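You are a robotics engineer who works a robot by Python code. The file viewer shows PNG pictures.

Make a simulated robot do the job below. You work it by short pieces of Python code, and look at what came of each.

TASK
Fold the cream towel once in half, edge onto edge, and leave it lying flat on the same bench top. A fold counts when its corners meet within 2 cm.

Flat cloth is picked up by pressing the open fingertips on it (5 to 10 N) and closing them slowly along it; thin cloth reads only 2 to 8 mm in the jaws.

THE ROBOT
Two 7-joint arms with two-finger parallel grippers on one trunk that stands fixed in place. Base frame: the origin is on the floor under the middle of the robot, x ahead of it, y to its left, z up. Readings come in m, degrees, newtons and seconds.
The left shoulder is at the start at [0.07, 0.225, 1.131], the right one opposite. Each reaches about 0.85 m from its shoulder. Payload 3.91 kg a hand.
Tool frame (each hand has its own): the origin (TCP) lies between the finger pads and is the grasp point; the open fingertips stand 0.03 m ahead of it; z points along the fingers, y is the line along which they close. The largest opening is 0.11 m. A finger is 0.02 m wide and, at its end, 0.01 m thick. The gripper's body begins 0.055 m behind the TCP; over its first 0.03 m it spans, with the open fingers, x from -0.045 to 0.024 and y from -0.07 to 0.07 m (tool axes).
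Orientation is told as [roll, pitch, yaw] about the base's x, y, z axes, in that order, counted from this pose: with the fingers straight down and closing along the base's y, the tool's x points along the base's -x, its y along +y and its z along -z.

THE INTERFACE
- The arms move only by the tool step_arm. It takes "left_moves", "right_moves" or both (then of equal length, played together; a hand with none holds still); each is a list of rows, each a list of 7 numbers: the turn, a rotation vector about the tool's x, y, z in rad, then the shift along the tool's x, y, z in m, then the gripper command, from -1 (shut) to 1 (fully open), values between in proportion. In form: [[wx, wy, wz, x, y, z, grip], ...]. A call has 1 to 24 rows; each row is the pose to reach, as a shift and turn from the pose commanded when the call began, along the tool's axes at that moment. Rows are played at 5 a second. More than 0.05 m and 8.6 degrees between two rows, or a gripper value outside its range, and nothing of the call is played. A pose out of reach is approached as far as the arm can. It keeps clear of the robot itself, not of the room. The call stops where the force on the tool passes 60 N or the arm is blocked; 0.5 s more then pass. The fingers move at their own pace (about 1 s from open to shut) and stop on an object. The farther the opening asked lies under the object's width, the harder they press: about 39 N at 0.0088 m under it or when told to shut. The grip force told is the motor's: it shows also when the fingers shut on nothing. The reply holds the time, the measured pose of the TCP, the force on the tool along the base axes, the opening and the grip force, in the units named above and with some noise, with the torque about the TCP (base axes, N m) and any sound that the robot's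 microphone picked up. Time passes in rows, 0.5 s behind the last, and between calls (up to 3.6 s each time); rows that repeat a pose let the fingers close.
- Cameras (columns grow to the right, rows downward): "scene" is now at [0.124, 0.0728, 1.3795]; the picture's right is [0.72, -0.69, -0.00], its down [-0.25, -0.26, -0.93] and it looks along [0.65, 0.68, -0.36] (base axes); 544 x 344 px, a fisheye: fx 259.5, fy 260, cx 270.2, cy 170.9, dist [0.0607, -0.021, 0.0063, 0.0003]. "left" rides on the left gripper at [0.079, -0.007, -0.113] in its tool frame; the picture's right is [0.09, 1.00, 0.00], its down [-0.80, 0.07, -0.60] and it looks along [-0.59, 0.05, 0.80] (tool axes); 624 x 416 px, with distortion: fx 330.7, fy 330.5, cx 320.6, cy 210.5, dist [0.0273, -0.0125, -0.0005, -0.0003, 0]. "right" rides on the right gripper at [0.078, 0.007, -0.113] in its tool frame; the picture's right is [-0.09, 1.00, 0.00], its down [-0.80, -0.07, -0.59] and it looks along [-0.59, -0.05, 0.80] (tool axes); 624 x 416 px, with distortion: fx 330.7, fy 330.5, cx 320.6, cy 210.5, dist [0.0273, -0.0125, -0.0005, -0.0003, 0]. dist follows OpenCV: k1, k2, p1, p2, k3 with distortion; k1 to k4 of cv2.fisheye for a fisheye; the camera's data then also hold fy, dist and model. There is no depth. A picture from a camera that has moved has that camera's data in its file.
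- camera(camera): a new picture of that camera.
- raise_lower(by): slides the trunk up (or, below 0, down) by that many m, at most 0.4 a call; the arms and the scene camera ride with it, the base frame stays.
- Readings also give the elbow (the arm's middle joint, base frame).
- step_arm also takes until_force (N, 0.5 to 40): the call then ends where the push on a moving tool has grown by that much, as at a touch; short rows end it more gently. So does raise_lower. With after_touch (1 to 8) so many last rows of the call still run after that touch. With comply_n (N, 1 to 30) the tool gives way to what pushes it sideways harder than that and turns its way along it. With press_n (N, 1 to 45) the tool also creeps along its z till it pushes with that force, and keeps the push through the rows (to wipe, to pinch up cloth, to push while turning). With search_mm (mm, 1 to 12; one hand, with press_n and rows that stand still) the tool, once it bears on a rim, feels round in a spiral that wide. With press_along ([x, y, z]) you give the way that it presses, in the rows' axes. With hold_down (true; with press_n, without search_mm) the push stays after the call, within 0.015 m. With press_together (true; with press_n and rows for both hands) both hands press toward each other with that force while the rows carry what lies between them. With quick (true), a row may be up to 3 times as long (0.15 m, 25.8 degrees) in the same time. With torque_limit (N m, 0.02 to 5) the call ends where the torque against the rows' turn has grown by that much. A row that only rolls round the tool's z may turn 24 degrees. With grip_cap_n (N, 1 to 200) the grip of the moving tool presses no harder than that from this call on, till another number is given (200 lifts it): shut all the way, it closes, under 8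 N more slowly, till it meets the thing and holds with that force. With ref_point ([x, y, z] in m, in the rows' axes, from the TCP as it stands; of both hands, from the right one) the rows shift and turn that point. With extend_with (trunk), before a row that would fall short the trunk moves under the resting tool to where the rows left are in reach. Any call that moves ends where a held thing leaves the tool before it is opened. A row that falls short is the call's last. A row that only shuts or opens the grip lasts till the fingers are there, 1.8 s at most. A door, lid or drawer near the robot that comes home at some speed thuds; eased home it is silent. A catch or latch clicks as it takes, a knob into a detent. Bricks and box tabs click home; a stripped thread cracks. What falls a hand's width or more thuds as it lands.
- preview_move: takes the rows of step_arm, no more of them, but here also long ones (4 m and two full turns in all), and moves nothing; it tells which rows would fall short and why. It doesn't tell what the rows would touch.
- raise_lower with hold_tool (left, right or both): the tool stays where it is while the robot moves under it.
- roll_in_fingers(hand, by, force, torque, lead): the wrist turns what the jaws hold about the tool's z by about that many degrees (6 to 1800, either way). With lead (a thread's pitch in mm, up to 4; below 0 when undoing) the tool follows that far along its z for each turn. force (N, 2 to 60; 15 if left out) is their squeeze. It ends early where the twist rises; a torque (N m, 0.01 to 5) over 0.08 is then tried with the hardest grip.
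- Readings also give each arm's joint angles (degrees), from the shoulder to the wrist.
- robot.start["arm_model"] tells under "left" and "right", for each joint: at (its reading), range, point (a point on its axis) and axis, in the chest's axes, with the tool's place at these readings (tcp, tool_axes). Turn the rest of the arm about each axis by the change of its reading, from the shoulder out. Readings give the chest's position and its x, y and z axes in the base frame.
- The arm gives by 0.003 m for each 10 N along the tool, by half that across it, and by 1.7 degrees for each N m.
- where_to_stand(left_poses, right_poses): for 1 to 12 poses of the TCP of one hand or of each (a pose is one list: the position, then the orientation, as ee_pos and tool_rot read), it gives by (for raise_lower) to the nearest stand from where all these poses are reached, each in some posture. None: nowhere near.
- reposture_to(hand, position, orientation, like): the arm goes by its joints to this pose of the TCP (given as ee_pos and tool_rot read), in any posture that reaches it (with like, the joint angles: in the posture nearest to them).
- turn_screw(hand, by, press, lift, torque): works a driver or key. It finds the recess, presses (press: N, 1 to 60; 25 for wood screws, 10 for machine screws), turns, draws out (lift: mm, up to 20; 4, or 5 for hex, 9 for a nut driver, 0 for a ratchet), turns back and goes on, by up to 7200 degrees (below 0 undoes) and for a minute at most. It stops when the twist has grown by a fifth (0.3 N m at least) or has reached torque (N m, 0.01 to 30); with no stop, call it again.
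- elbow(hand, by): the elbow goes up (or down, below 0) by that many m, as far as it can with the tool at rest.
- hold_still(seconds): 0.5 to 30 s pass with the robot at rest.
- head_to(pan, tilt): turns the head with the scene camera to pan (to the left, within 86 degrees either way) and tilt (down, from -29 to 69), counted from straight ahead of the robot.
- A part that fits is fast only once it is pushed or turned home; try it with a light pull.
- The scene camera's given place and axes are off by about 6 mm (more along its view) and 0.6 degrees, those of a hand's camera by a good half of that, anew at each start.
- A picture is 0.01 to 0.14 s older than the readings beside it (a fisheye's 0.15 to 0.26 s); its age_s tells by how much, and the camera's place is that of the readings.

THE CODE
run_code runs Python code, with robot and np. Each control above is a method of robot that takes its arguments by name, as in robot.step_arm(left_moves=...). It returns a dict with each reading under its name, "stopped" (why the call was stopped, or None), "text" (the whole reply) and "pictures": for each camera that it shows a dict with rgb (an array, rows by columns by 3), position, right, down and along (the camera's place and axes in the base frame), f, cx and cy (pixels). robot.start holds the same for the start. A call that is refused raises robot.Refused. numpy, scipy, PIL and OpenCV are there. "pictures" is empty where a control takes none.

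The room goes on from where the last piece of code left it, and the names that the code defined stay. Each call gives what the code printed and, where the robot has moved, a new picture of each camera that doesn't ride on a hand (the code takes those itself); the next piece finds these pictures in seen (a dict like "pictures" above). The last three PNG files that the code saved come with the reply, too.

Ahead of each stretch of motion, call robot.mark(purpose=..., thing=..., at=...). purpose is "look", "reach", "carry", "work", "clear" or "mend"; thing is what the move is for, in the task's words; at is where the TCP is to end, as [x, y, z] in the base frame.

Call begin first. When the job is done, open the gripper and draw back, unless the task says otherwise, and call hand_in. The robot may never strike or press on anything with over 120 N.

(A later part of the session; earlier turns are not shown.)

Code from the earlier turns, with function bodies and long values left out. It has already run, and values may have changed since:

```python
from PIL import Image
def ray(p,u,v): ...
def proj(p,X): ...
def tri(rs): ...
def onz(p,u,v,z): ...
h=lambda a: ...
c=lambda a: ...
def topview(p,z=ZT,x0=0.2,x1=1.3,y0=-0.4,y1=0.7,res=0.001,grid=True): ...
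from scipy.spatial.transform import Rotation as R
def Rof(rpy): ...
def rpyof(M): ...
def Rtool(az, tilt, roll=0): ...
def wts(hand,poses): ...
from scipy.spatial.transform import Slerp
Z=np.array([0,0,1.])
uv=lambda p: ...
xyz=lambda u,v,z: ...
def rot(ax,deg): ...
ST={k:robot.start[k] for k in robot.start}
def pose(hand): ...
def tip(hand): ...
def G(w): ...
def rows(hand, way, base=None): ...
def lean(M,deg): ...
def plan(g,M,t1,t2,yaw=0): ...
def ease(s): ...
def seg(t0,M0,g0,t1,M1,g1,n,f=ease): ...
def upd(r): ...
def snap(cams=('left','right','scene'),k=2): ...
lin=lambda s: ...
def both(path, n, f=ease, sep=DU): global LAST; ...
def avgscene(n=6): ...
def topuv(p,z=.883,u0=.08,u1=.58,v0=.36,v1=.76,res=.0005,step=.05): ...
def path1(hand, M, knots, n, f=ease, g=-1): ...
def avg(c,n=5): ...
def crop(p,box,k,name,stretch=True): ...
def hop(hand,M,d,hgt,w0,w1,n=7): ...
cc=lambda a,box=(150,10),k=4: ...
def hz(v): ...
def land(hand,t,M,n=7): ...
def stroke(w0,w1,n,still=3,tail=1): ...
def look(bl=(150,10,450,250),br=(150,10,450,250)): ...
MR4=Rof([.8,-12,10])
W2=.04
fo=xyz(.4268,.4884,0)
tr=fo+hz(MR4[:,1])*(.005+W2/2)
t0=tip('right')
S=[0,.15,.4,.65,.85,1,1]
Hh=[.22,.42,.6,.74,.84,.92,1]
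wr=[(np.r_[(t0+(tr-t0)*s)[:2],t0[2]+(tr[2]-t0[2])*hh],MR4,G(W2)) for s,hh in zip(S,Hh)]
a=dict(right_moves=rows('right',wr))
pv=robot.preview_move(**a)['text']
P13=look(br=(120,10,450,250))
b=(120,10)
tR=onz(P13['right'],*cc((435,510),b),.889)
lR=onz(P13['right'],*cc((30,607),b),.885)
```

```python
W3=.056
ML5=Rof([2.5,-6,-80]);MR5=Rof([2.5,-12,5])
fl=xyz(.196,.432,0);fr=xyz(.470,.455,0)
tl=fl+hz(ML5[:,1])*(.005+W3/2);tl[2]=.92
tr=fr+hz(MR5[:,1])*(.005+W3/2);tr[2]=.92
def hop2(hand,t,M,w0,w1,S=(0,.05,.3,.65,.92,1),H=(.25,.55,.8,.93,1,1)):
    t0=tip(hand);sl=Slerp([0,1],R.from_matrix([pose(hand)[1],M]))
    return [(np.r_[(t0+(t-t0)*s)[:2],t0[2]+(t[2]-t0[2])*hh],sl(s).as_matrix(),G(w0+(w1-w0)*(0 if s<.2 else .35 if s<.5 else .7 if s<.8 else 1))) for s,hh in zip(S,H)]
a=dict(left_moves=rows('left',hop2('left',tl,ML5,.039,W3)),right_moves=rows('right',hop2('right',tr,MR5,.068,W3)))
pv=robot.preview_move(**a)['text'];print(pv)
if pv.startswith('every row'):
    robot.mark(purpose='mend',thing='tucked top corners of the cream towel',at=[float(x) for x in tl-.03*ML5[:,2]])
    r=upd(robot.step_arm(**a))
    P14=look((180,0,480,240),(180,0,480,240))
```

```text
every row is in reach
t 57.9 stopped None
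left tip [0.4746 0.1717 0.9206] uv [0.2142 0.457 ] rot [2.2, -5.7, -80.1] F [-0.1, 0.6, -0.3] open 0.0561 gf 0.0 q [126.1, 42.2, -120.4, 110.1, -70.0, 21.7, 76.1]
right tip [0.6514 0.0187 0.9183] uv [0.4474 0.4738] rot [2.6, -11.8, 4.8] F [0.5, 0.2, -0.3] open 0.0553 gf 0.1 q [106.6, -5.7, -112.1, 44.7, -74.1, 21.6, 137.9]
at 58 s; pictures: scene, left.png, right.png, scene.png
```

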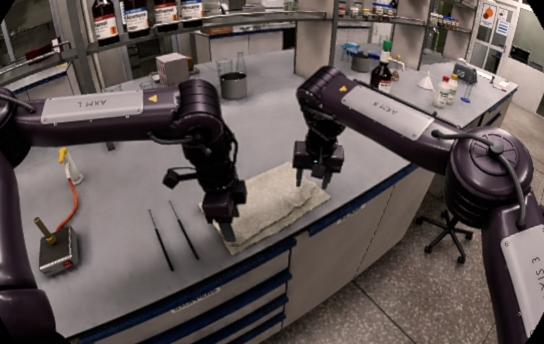

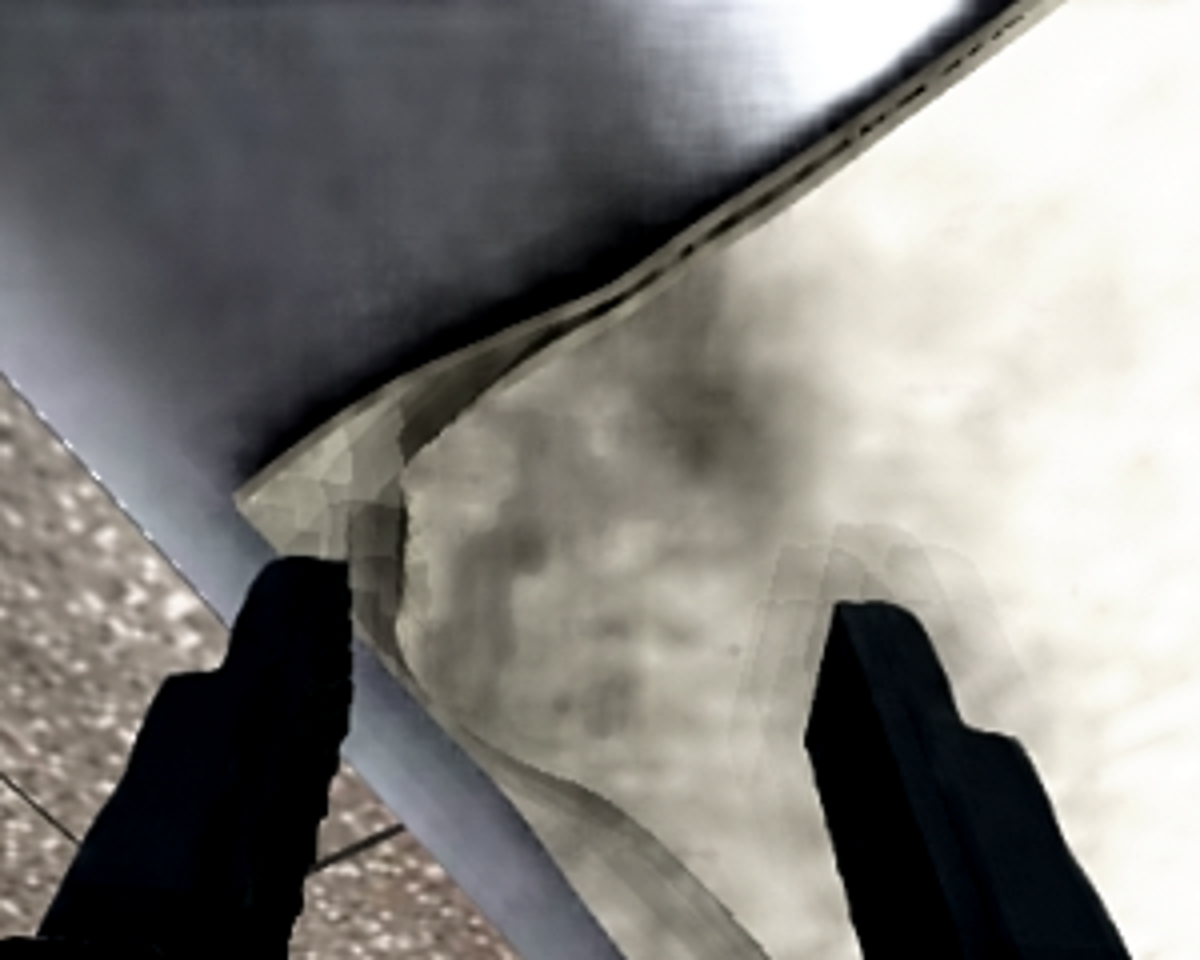

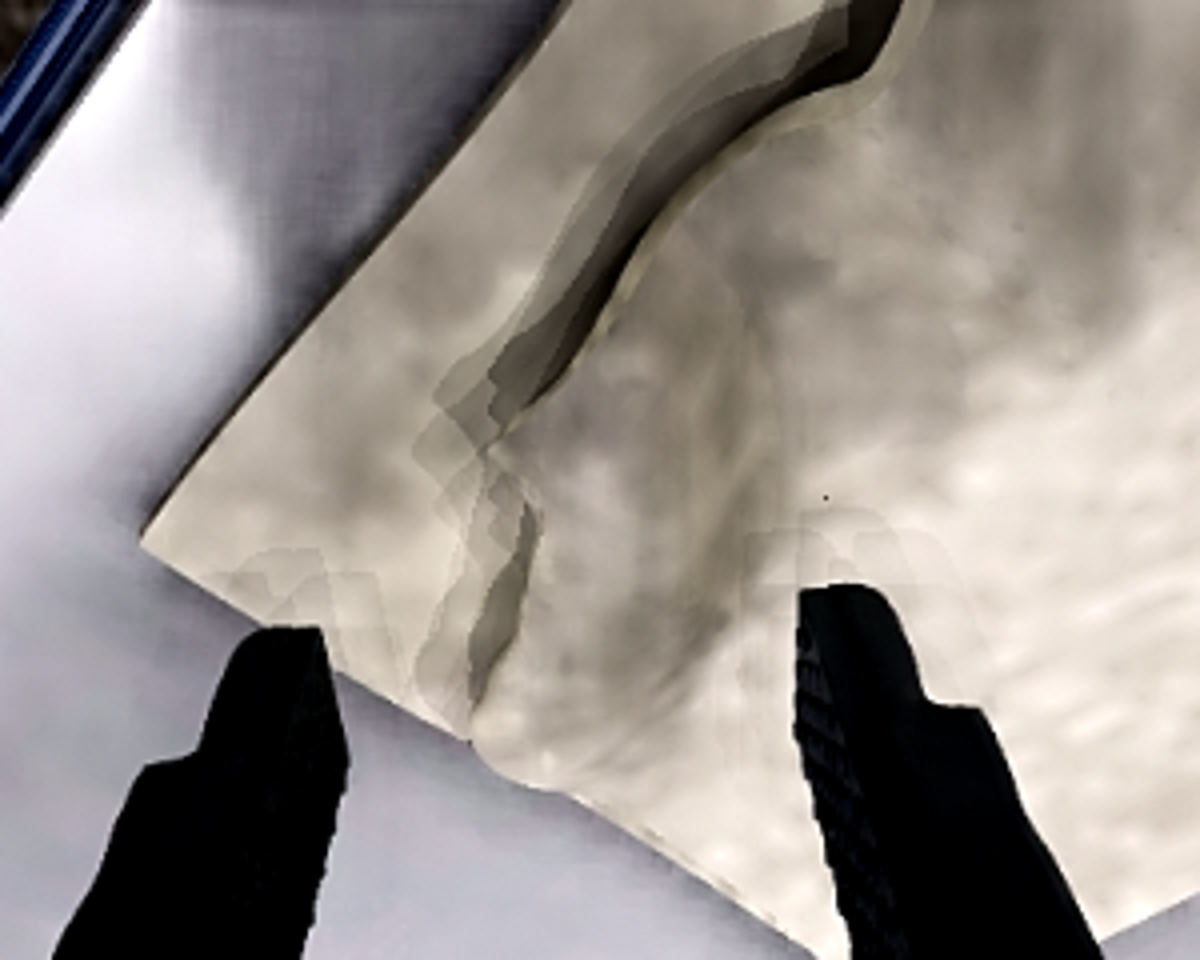

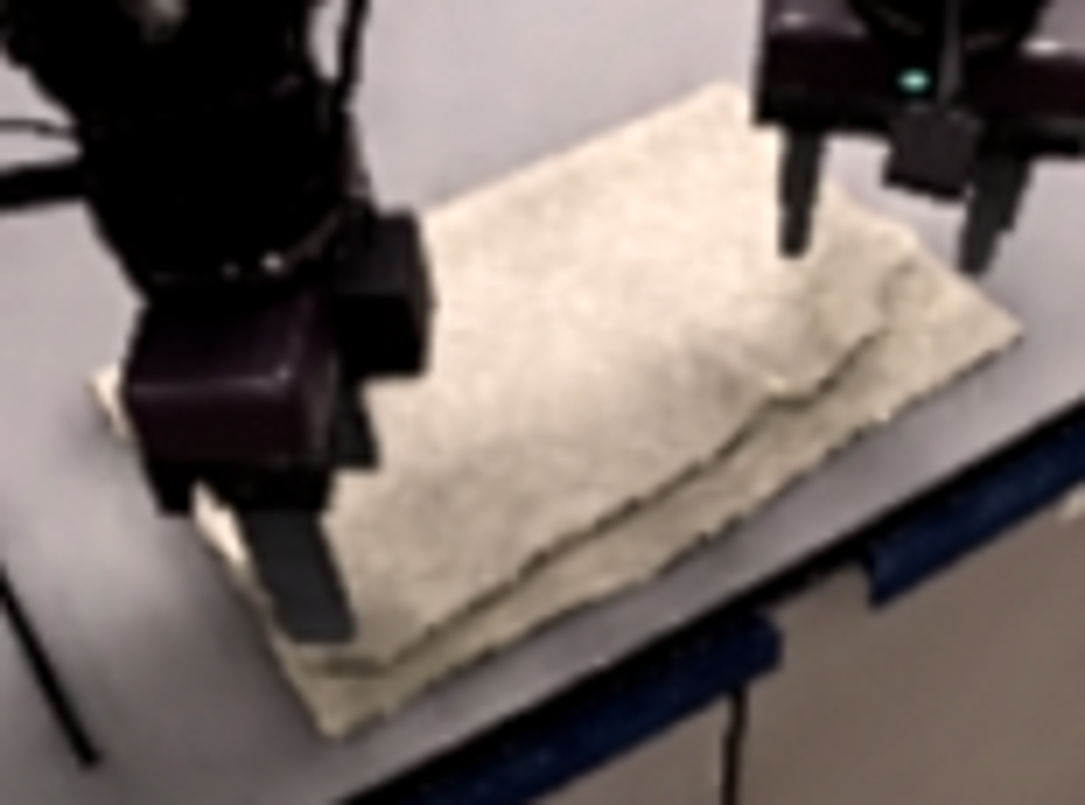

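```python
def enh(im):
    a=im.astype(float);lo,hi=np.percentile(a[a.sum(2)>200],[2,99.5]);return (np.clip((a-lo)/(hi-lo),0,1)*255).astype(np.uint8)
Image.fromarray(enh(topuv(P14['left'],.888,.15,.37,.39,.58,.0002,.02))).save('topl.png')
Image.fromarray(enh(topuv(P14['right'],.888,.30,.52,.40,.60,.0002,.02))).save('topr.png')
PS=avg('scene',12)
Image.fromarray(enh(topuv(PS,.887,.12,.54,.38,.68,.0004,.05))).save('top.png')
```

```text
at 58 s; pictures: topl.png, topr.png, top.png
```

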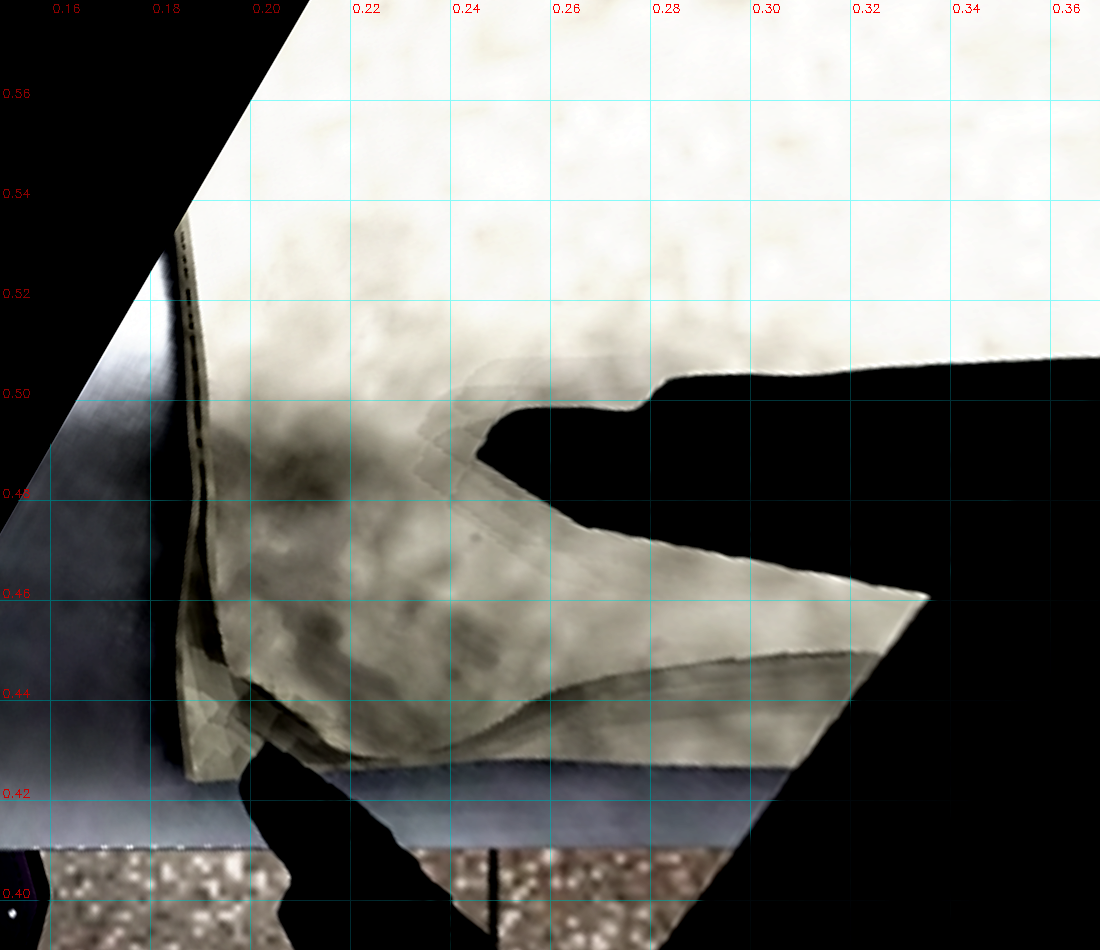

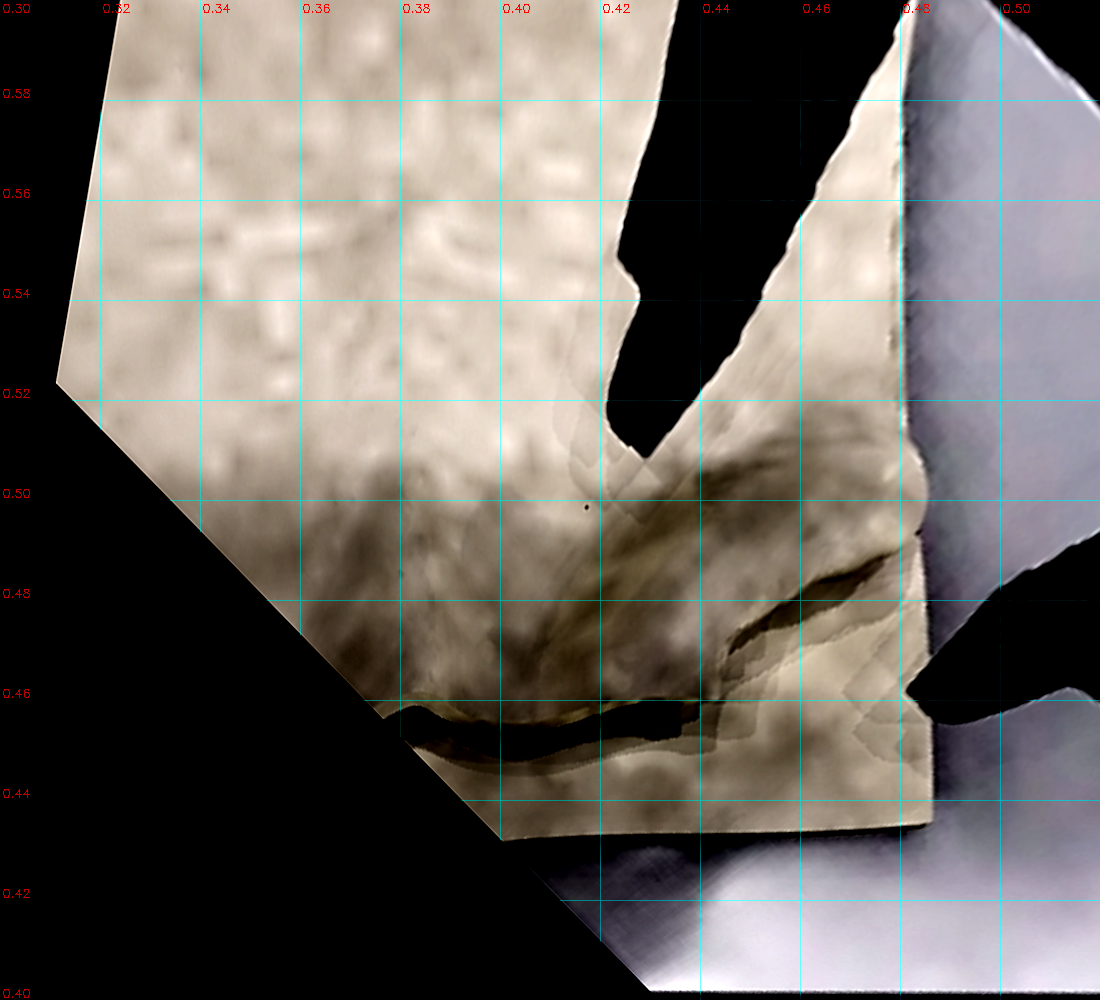

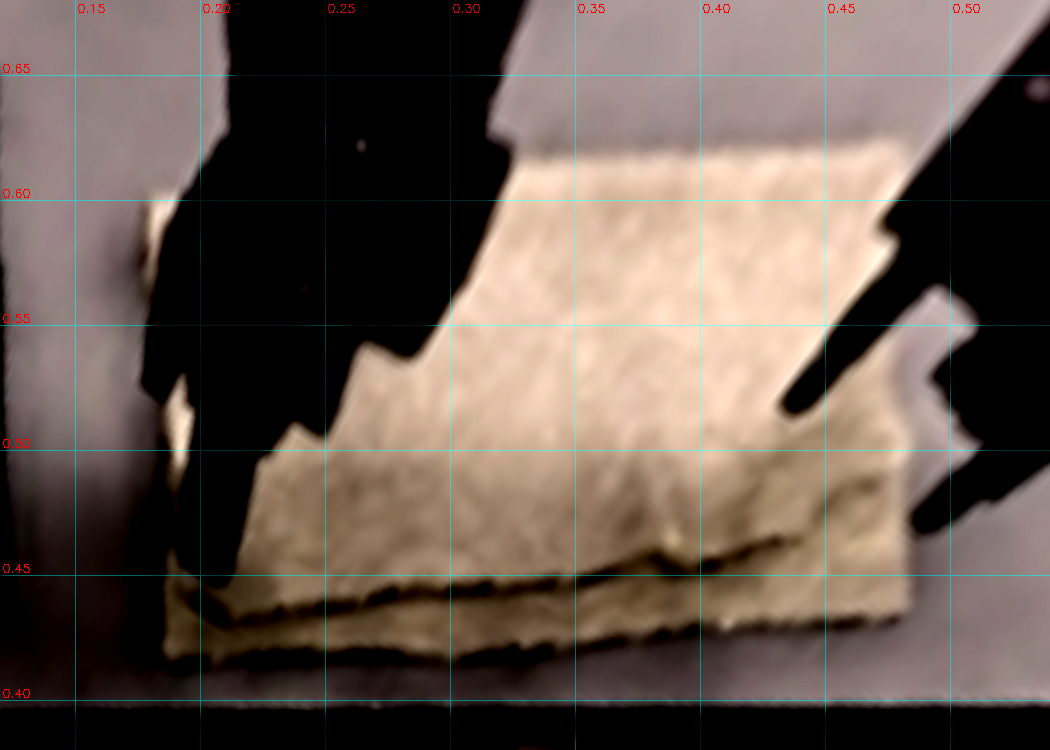

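```python
WL=.035;WR=.054
ML6=Rof([3.4,-5,-84]);MR6=Rof([0,-20,13])
fl=xyz(.187,.423,0)+hz(ML6[:,1])*.012-hz(ML6[:,0])*.002
tl=fl+hz(ML6[:,1])*(.005+WL/2);tl[2]=.883
fr=xyz(.4325,.4655,0)-hz(MR6[:,0])*.0085
tr=fr+hz(MR6[:,1])*(.005+WR/2);tr[2]=.8865
print(uv(tl),uv(tr))
def land2(hand,t,M,w0,w1,n=8,k=4):
    t0=tip(hand);sl=Slerp([0,1],R.from_matrix([pose(hand)[1],M]));w=[]
    for i in range(1,n+1):
        s=ease(min(1,i/k));p=t0+(t-t0)*s;p[2]=t0[2]+(t[2]-t0[2])*(i/n)**1.5
        w.append((p,sl(s).as_matrix(),G(w1)))
    return w
a=dict(left_moves=rows('left',land2('left',tl,ML6,W3,WL)),right_moves=rows('right',land2('right',tr,MR6,W3,W3)))
WR=W3
pv=robot.preview_move(**a)['text'];print(pv)
if pv.startswith('every row'):
    robot.mark(purpose='mend',thing='top corners of the cream towel',at=[float(x) for x in tl-.03*ML6[:,2]])
    r=upd(robot.step_arm(until_force=3.5,**a))
    r=upd(robot.step_arm(left_moves=[[0,0,0,0,0,0,G(WL)]]*5,right_moves=[[0,0,0,0,0,0,G(WR)]]*5,press_n=6))
    def split(hd):
        p,M=pose(hd);F=M.T@np.array(ST[hd+'_contact_force']);T=M.T@np.array(ST[hd+'_moment']);s=ST[hd+'_opening']/2+.004
        # Tx = y*Fz - z*Fy (tool axes), z=.03
        N=-F[2];d=-(T[0]+.03*F[1])/s
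        print(hd,'F',F.round(2),'T',T.round(3),'N inner',round((N+d)/2,2),'N outer',round((N-d)/2,2))
    split('left');split('right')
    P15=look((180,0,480,240),(150,0,480,240))
```

```text
[0.21012673 0.44866496 0.883     ] [0.40986677 0.48966583 0.8865    ]
every row is in reach
t 61.4 stopped stopped in row 8 (right hand): the force on the tool changed by as much as was asked; the commanded pose now lies on the row's line, as far along as the tool got
left tip [0.467  0.1694 0.8868] uv [0.2104 0.4501] rot [4.1, -5.4, -83.8] F [0.2, -0.6, 2.6] open 0.0351 gf 0.0 q [123.5, 42.6, -122.9, 113.1, -65.6, 16.1, 74.7]
right tip [0.635  0.0573 0.8906] uv [0.4085 0.4896] rot [0.1, -19.9, 13.0] F [0.8, -0.6, 2.5] open 0.0553 gf 0.1 q [105.7, -2.7, -110.7, 60.4, -66.0, 8.4, 143.3]
t 62.6 stopped None
left tip [0.4677 0.1685 0.8848] uv [0.2116 0.4499] rot [4.1, -5.4, -83.8] F [-0.4, 0.6, 5.8] open 0.0351 gf 0.0 q [123.3, 42.4, -122.9, 112.9, -65.6, 16.0, 74.7]
right tip [0.6354 0.0584 0.8897] uv [0.408  0.4907] rot [0.1, -19.9, 13.0] F [-2.0, 0.5, 4.8] open 0.0553 gf 0.1 q [105.4, -2.8, -110.8, 60.2, -65.8, 8.3, 143.2]
left F [ 0.09  0.09 -5.84] T [-0.006  0.059  0.015] N inner 2.99 N outer 2.85
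right F [ 0.09  0.95 -5.14] T [ 0.09  -0.028 -0.043] N inner 0.7 N outer 4.43
at 63 s; pictures: scene, left.png, right.png, scene.png
```

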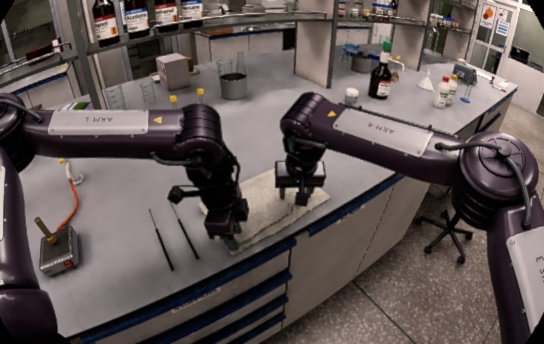

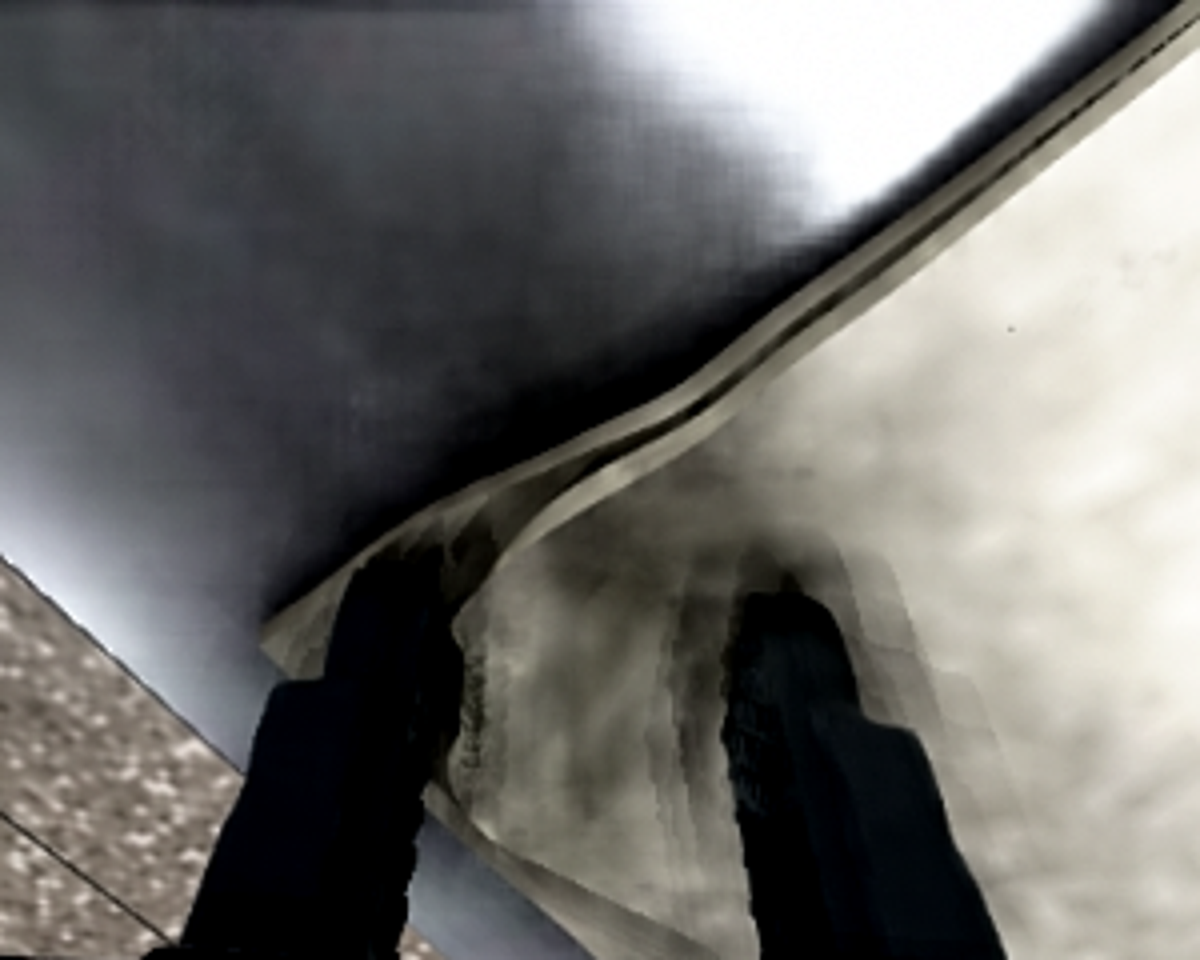

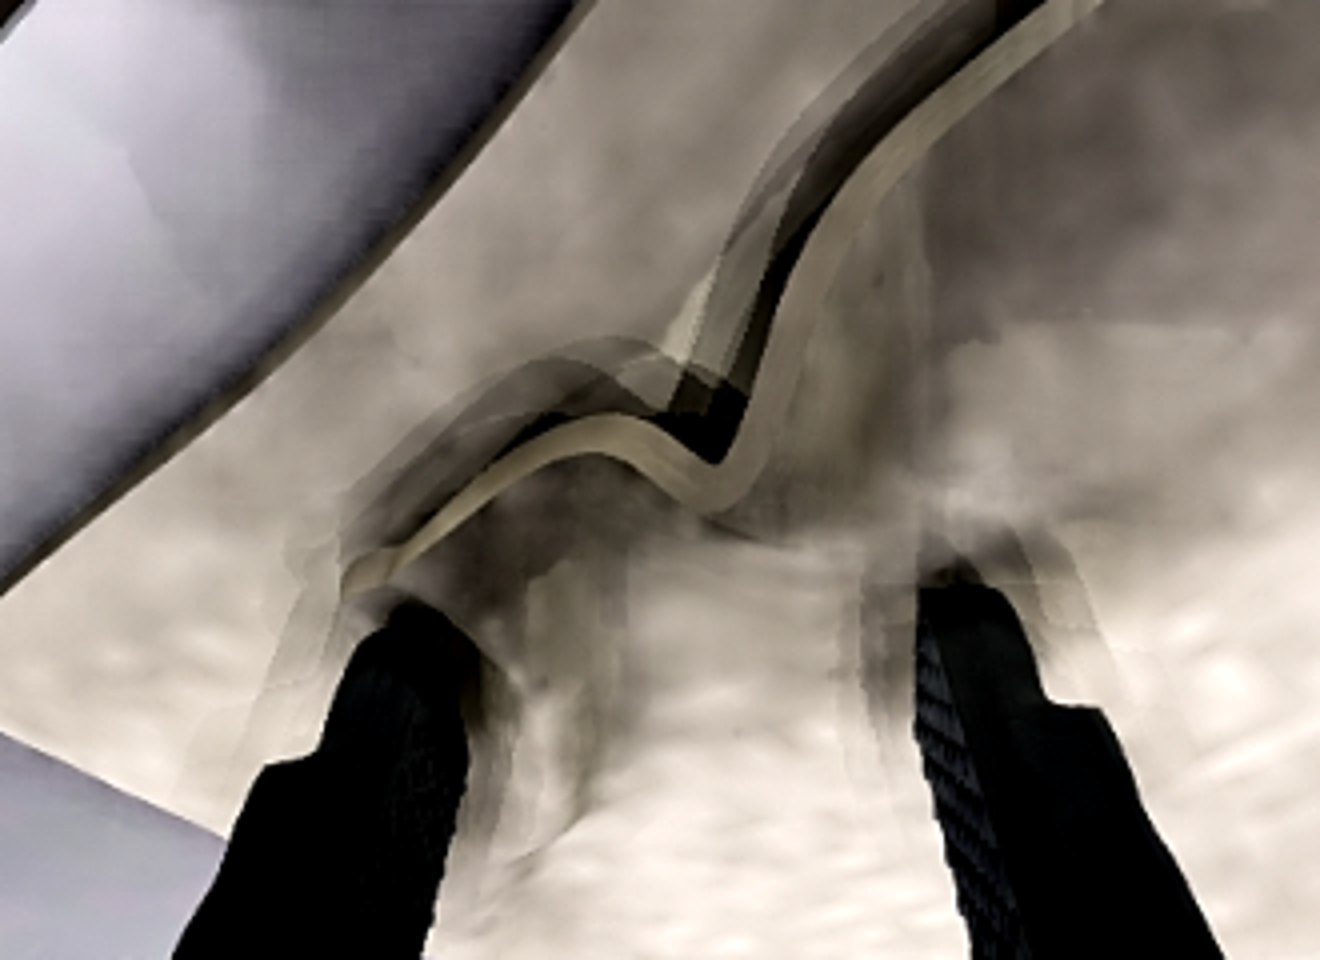

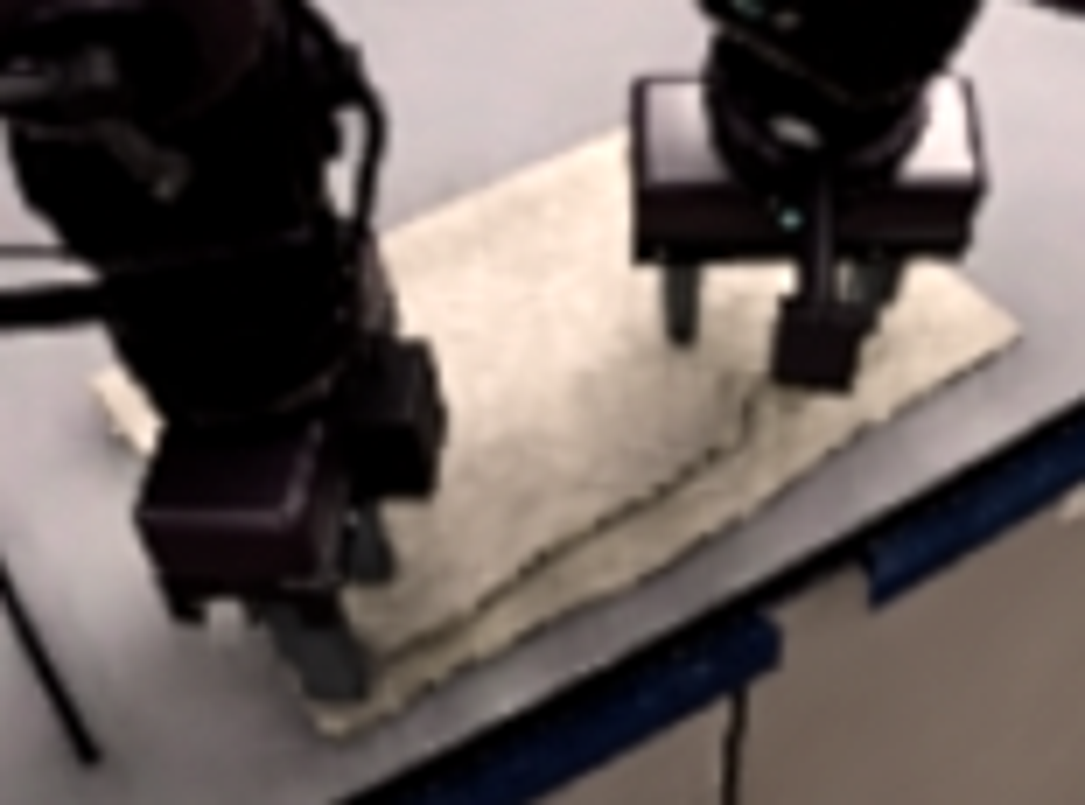

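```python
def stroke2(hand,w0,w1,fixed,droll,n,pre=0,tail=1,droll0=0):
    # fixed: +1 inner (+y) finger stays, -1 outer finger stays. droll in deg (+ raises inner finger)
    p,M=pose(hand);t0=tip(hand);d=hz(M[:,1]);ax=np.cross(d,Z);w=[]
    for i in range(1,pre+1): w.append((t0,rot(ax,droll0*min(1,i/max(1,pre-1)))@M,G(w0)))
    for i in range(1,n+1):
        s=i/n;w.append((t0-fixed*d*(w1-w0)/2*s,rot(ax,droll0+droll*s)@M,G(w0+(w1-w0)*s)))
    w+=[w[-1]]*tail
    return rows(hand,w)
lm=stroke2('left',WL,.065,-1,-1.4,8)
rm=stroke2('right',WR,WR,1,0,1,pre=7,droll0=-2.2)
print(np.round(lm[-1],4),np.round(rm[-1],4),len(lm),len(rm))
robot.mark(purpose='mend',thing='roll out the tucked left corner of the cream towel',at=[float(x) for x in np.array(ST['left_ee_pos'])+.015*hz(ML6[:,1])])
r=upd(robot.step_arm(left_moves=lm,right_moves=rm,press_n=6))
split('left');split('right')
P16=look((150,0,480,240),(150,0,480,240))
```

```text
[ 2.430e-02  0.000e+00 -2.300e-03  1.000e-04  1.570e-02  1.100e-03
  1.818e-01] [ 0.0361 -0.     -0.0131  0.      0.0011  0.      0.0182] 9 9
t 64.6 stopped None
left tip [0.4824 0.17   0.8858] uv [0.2209 0.4614] rot [2.5, -5.4, -83.6] F [-2.2, -0.4, 6.5] open 0.0644 gf 0.0 q [122.1, 40.5, -123.0, 108.0, -65.9, 18.6, 72.1]
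right tip [0.6357 0.0584 0.8892] uv [0.4082 0.4908] rot [-2.1, -20.1, 13.8] F [-1.2, -0.9, 6.1] open 0.0553 gf 0.3 q [105.7, -4.5, -111.5, 59.0, -66.9, 7.8, 143.1]
left F [-0.76 -1.95 -6.55] T [0.06  0.006 0.005] N inner 3.25 N outer 3.3
right F [-0.8  -0.81 -6.18] T [-0.055 -0.014  0.021] N inner 4.34 N outer 1.84
at 65 s; pictures: scene, left.png, right.png, scene.png
```

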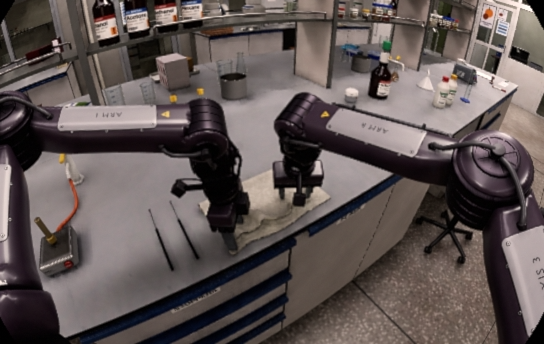

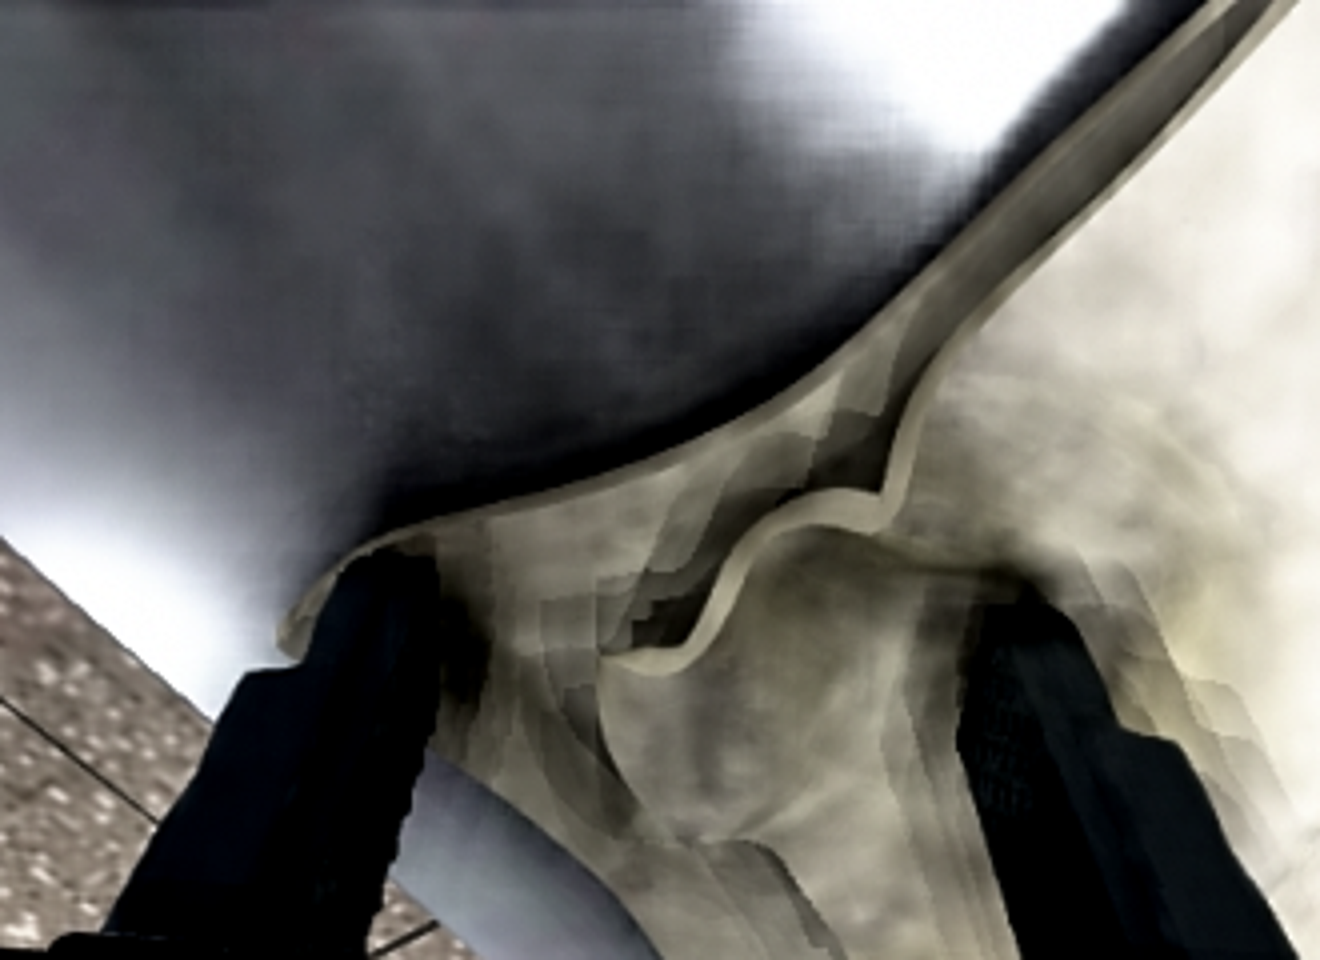

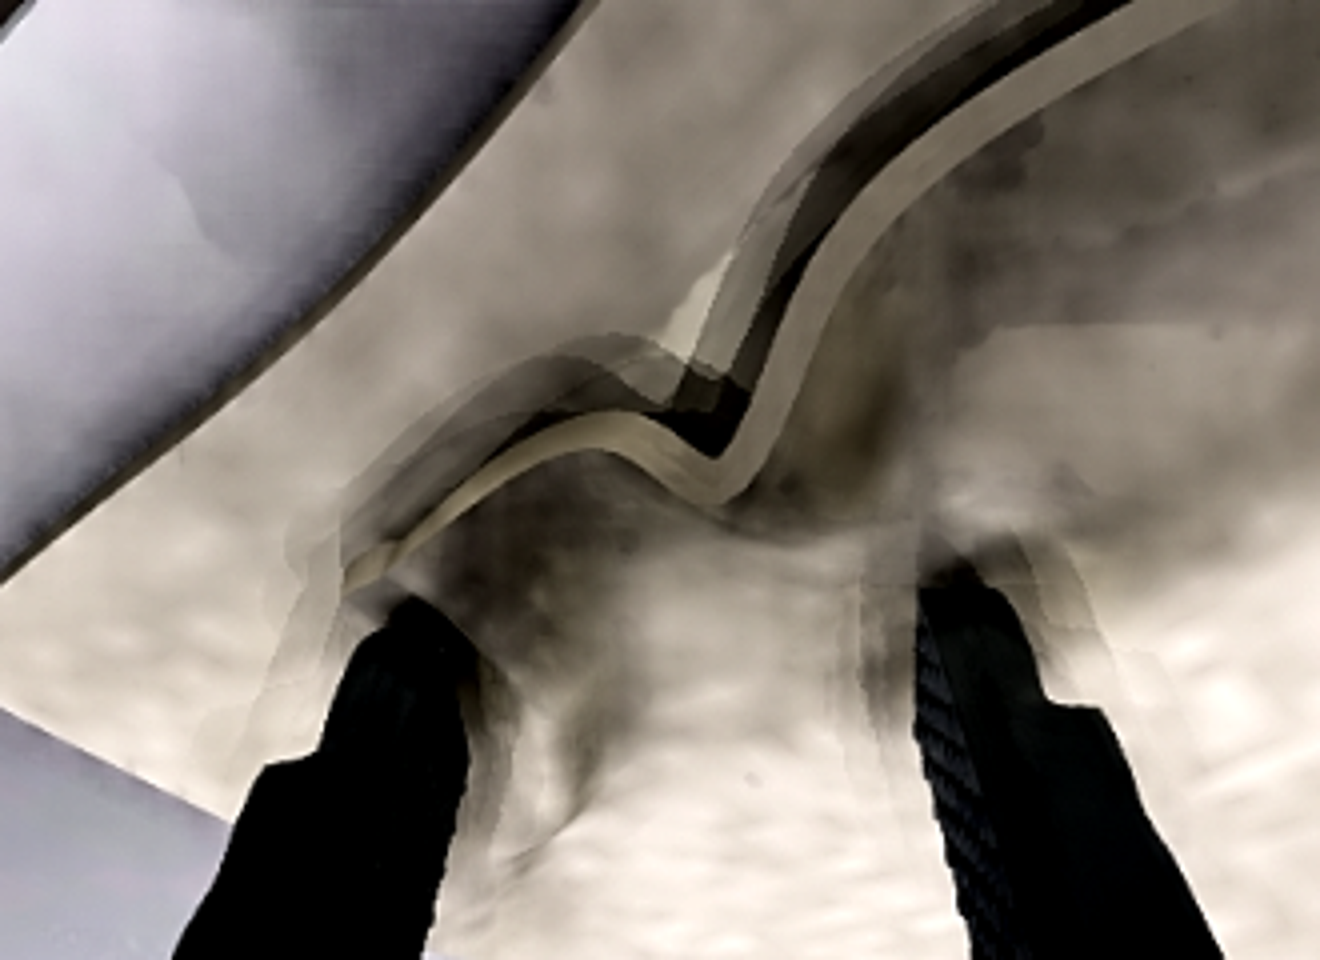

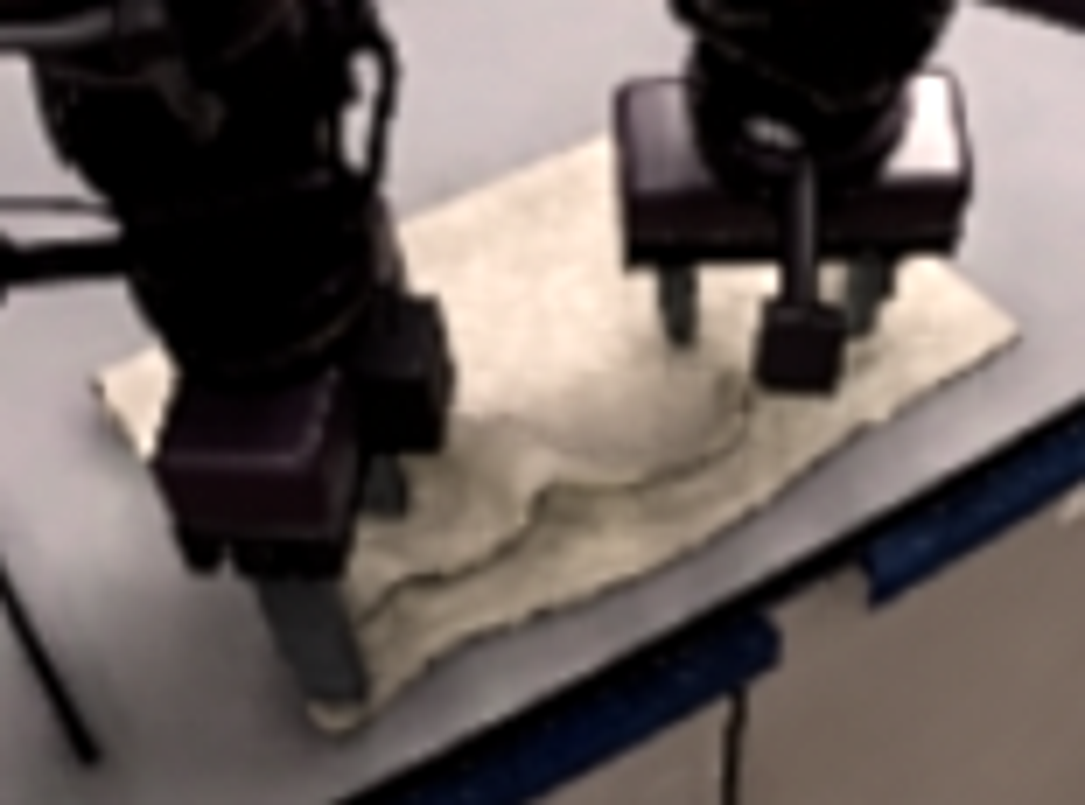

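```python
lm=stroke2('left',.065,.075,-1,-.2,3,tail=5)
rm=stroke2('right',WR,.080,1,1.3,7)
robot.mark(purpose='mend',thing='stroke the right top corner of the cream towel out',at=[float(x) for x in np.array(ST['right_ee_pos'])-.012*hz(MR6[:,1])])
r=upd(robot.step_arm(left_moves=lm,right_moves=rm,press_n=6))
split('left');split('right')
P17=look((150,0,480,240),(120,0,480,240))
```

```text
t 66.5 stopped None
left tip [0.4881 0.1718 0.8845] uv [0.2236 0.4666] rot [2.1, -5.2, -83.5] F [-1.9, -0.1, 6.1] open 0.0741 gf 0.1 q [121.7, 39.6, -123.0, 106.4, -66.2, 19.2, 71.4]
right tip [0.6385 0.0466 0.888 ] uv [0.4185 0.4845] rot [-0.6, -20.1, 13.2] F [-1.4, 1.9, 5.1] open 0.08 gf 0.1 q [105.4, -1.7, -110.9, 60.8, -66.1, 7.8, 142.4]
left F [-0.44 -1.67 -6.15] T [ 0.02  -0.017 -0.023] N inner 3.44 N outer 2.71
right F [-0.88  2.12 -5.13] T [-0.099 -0.015  0.047] N inner 2.97 N outer 2.16
at 67 s; pictures: scene, left.png, right.png, scene.png
```

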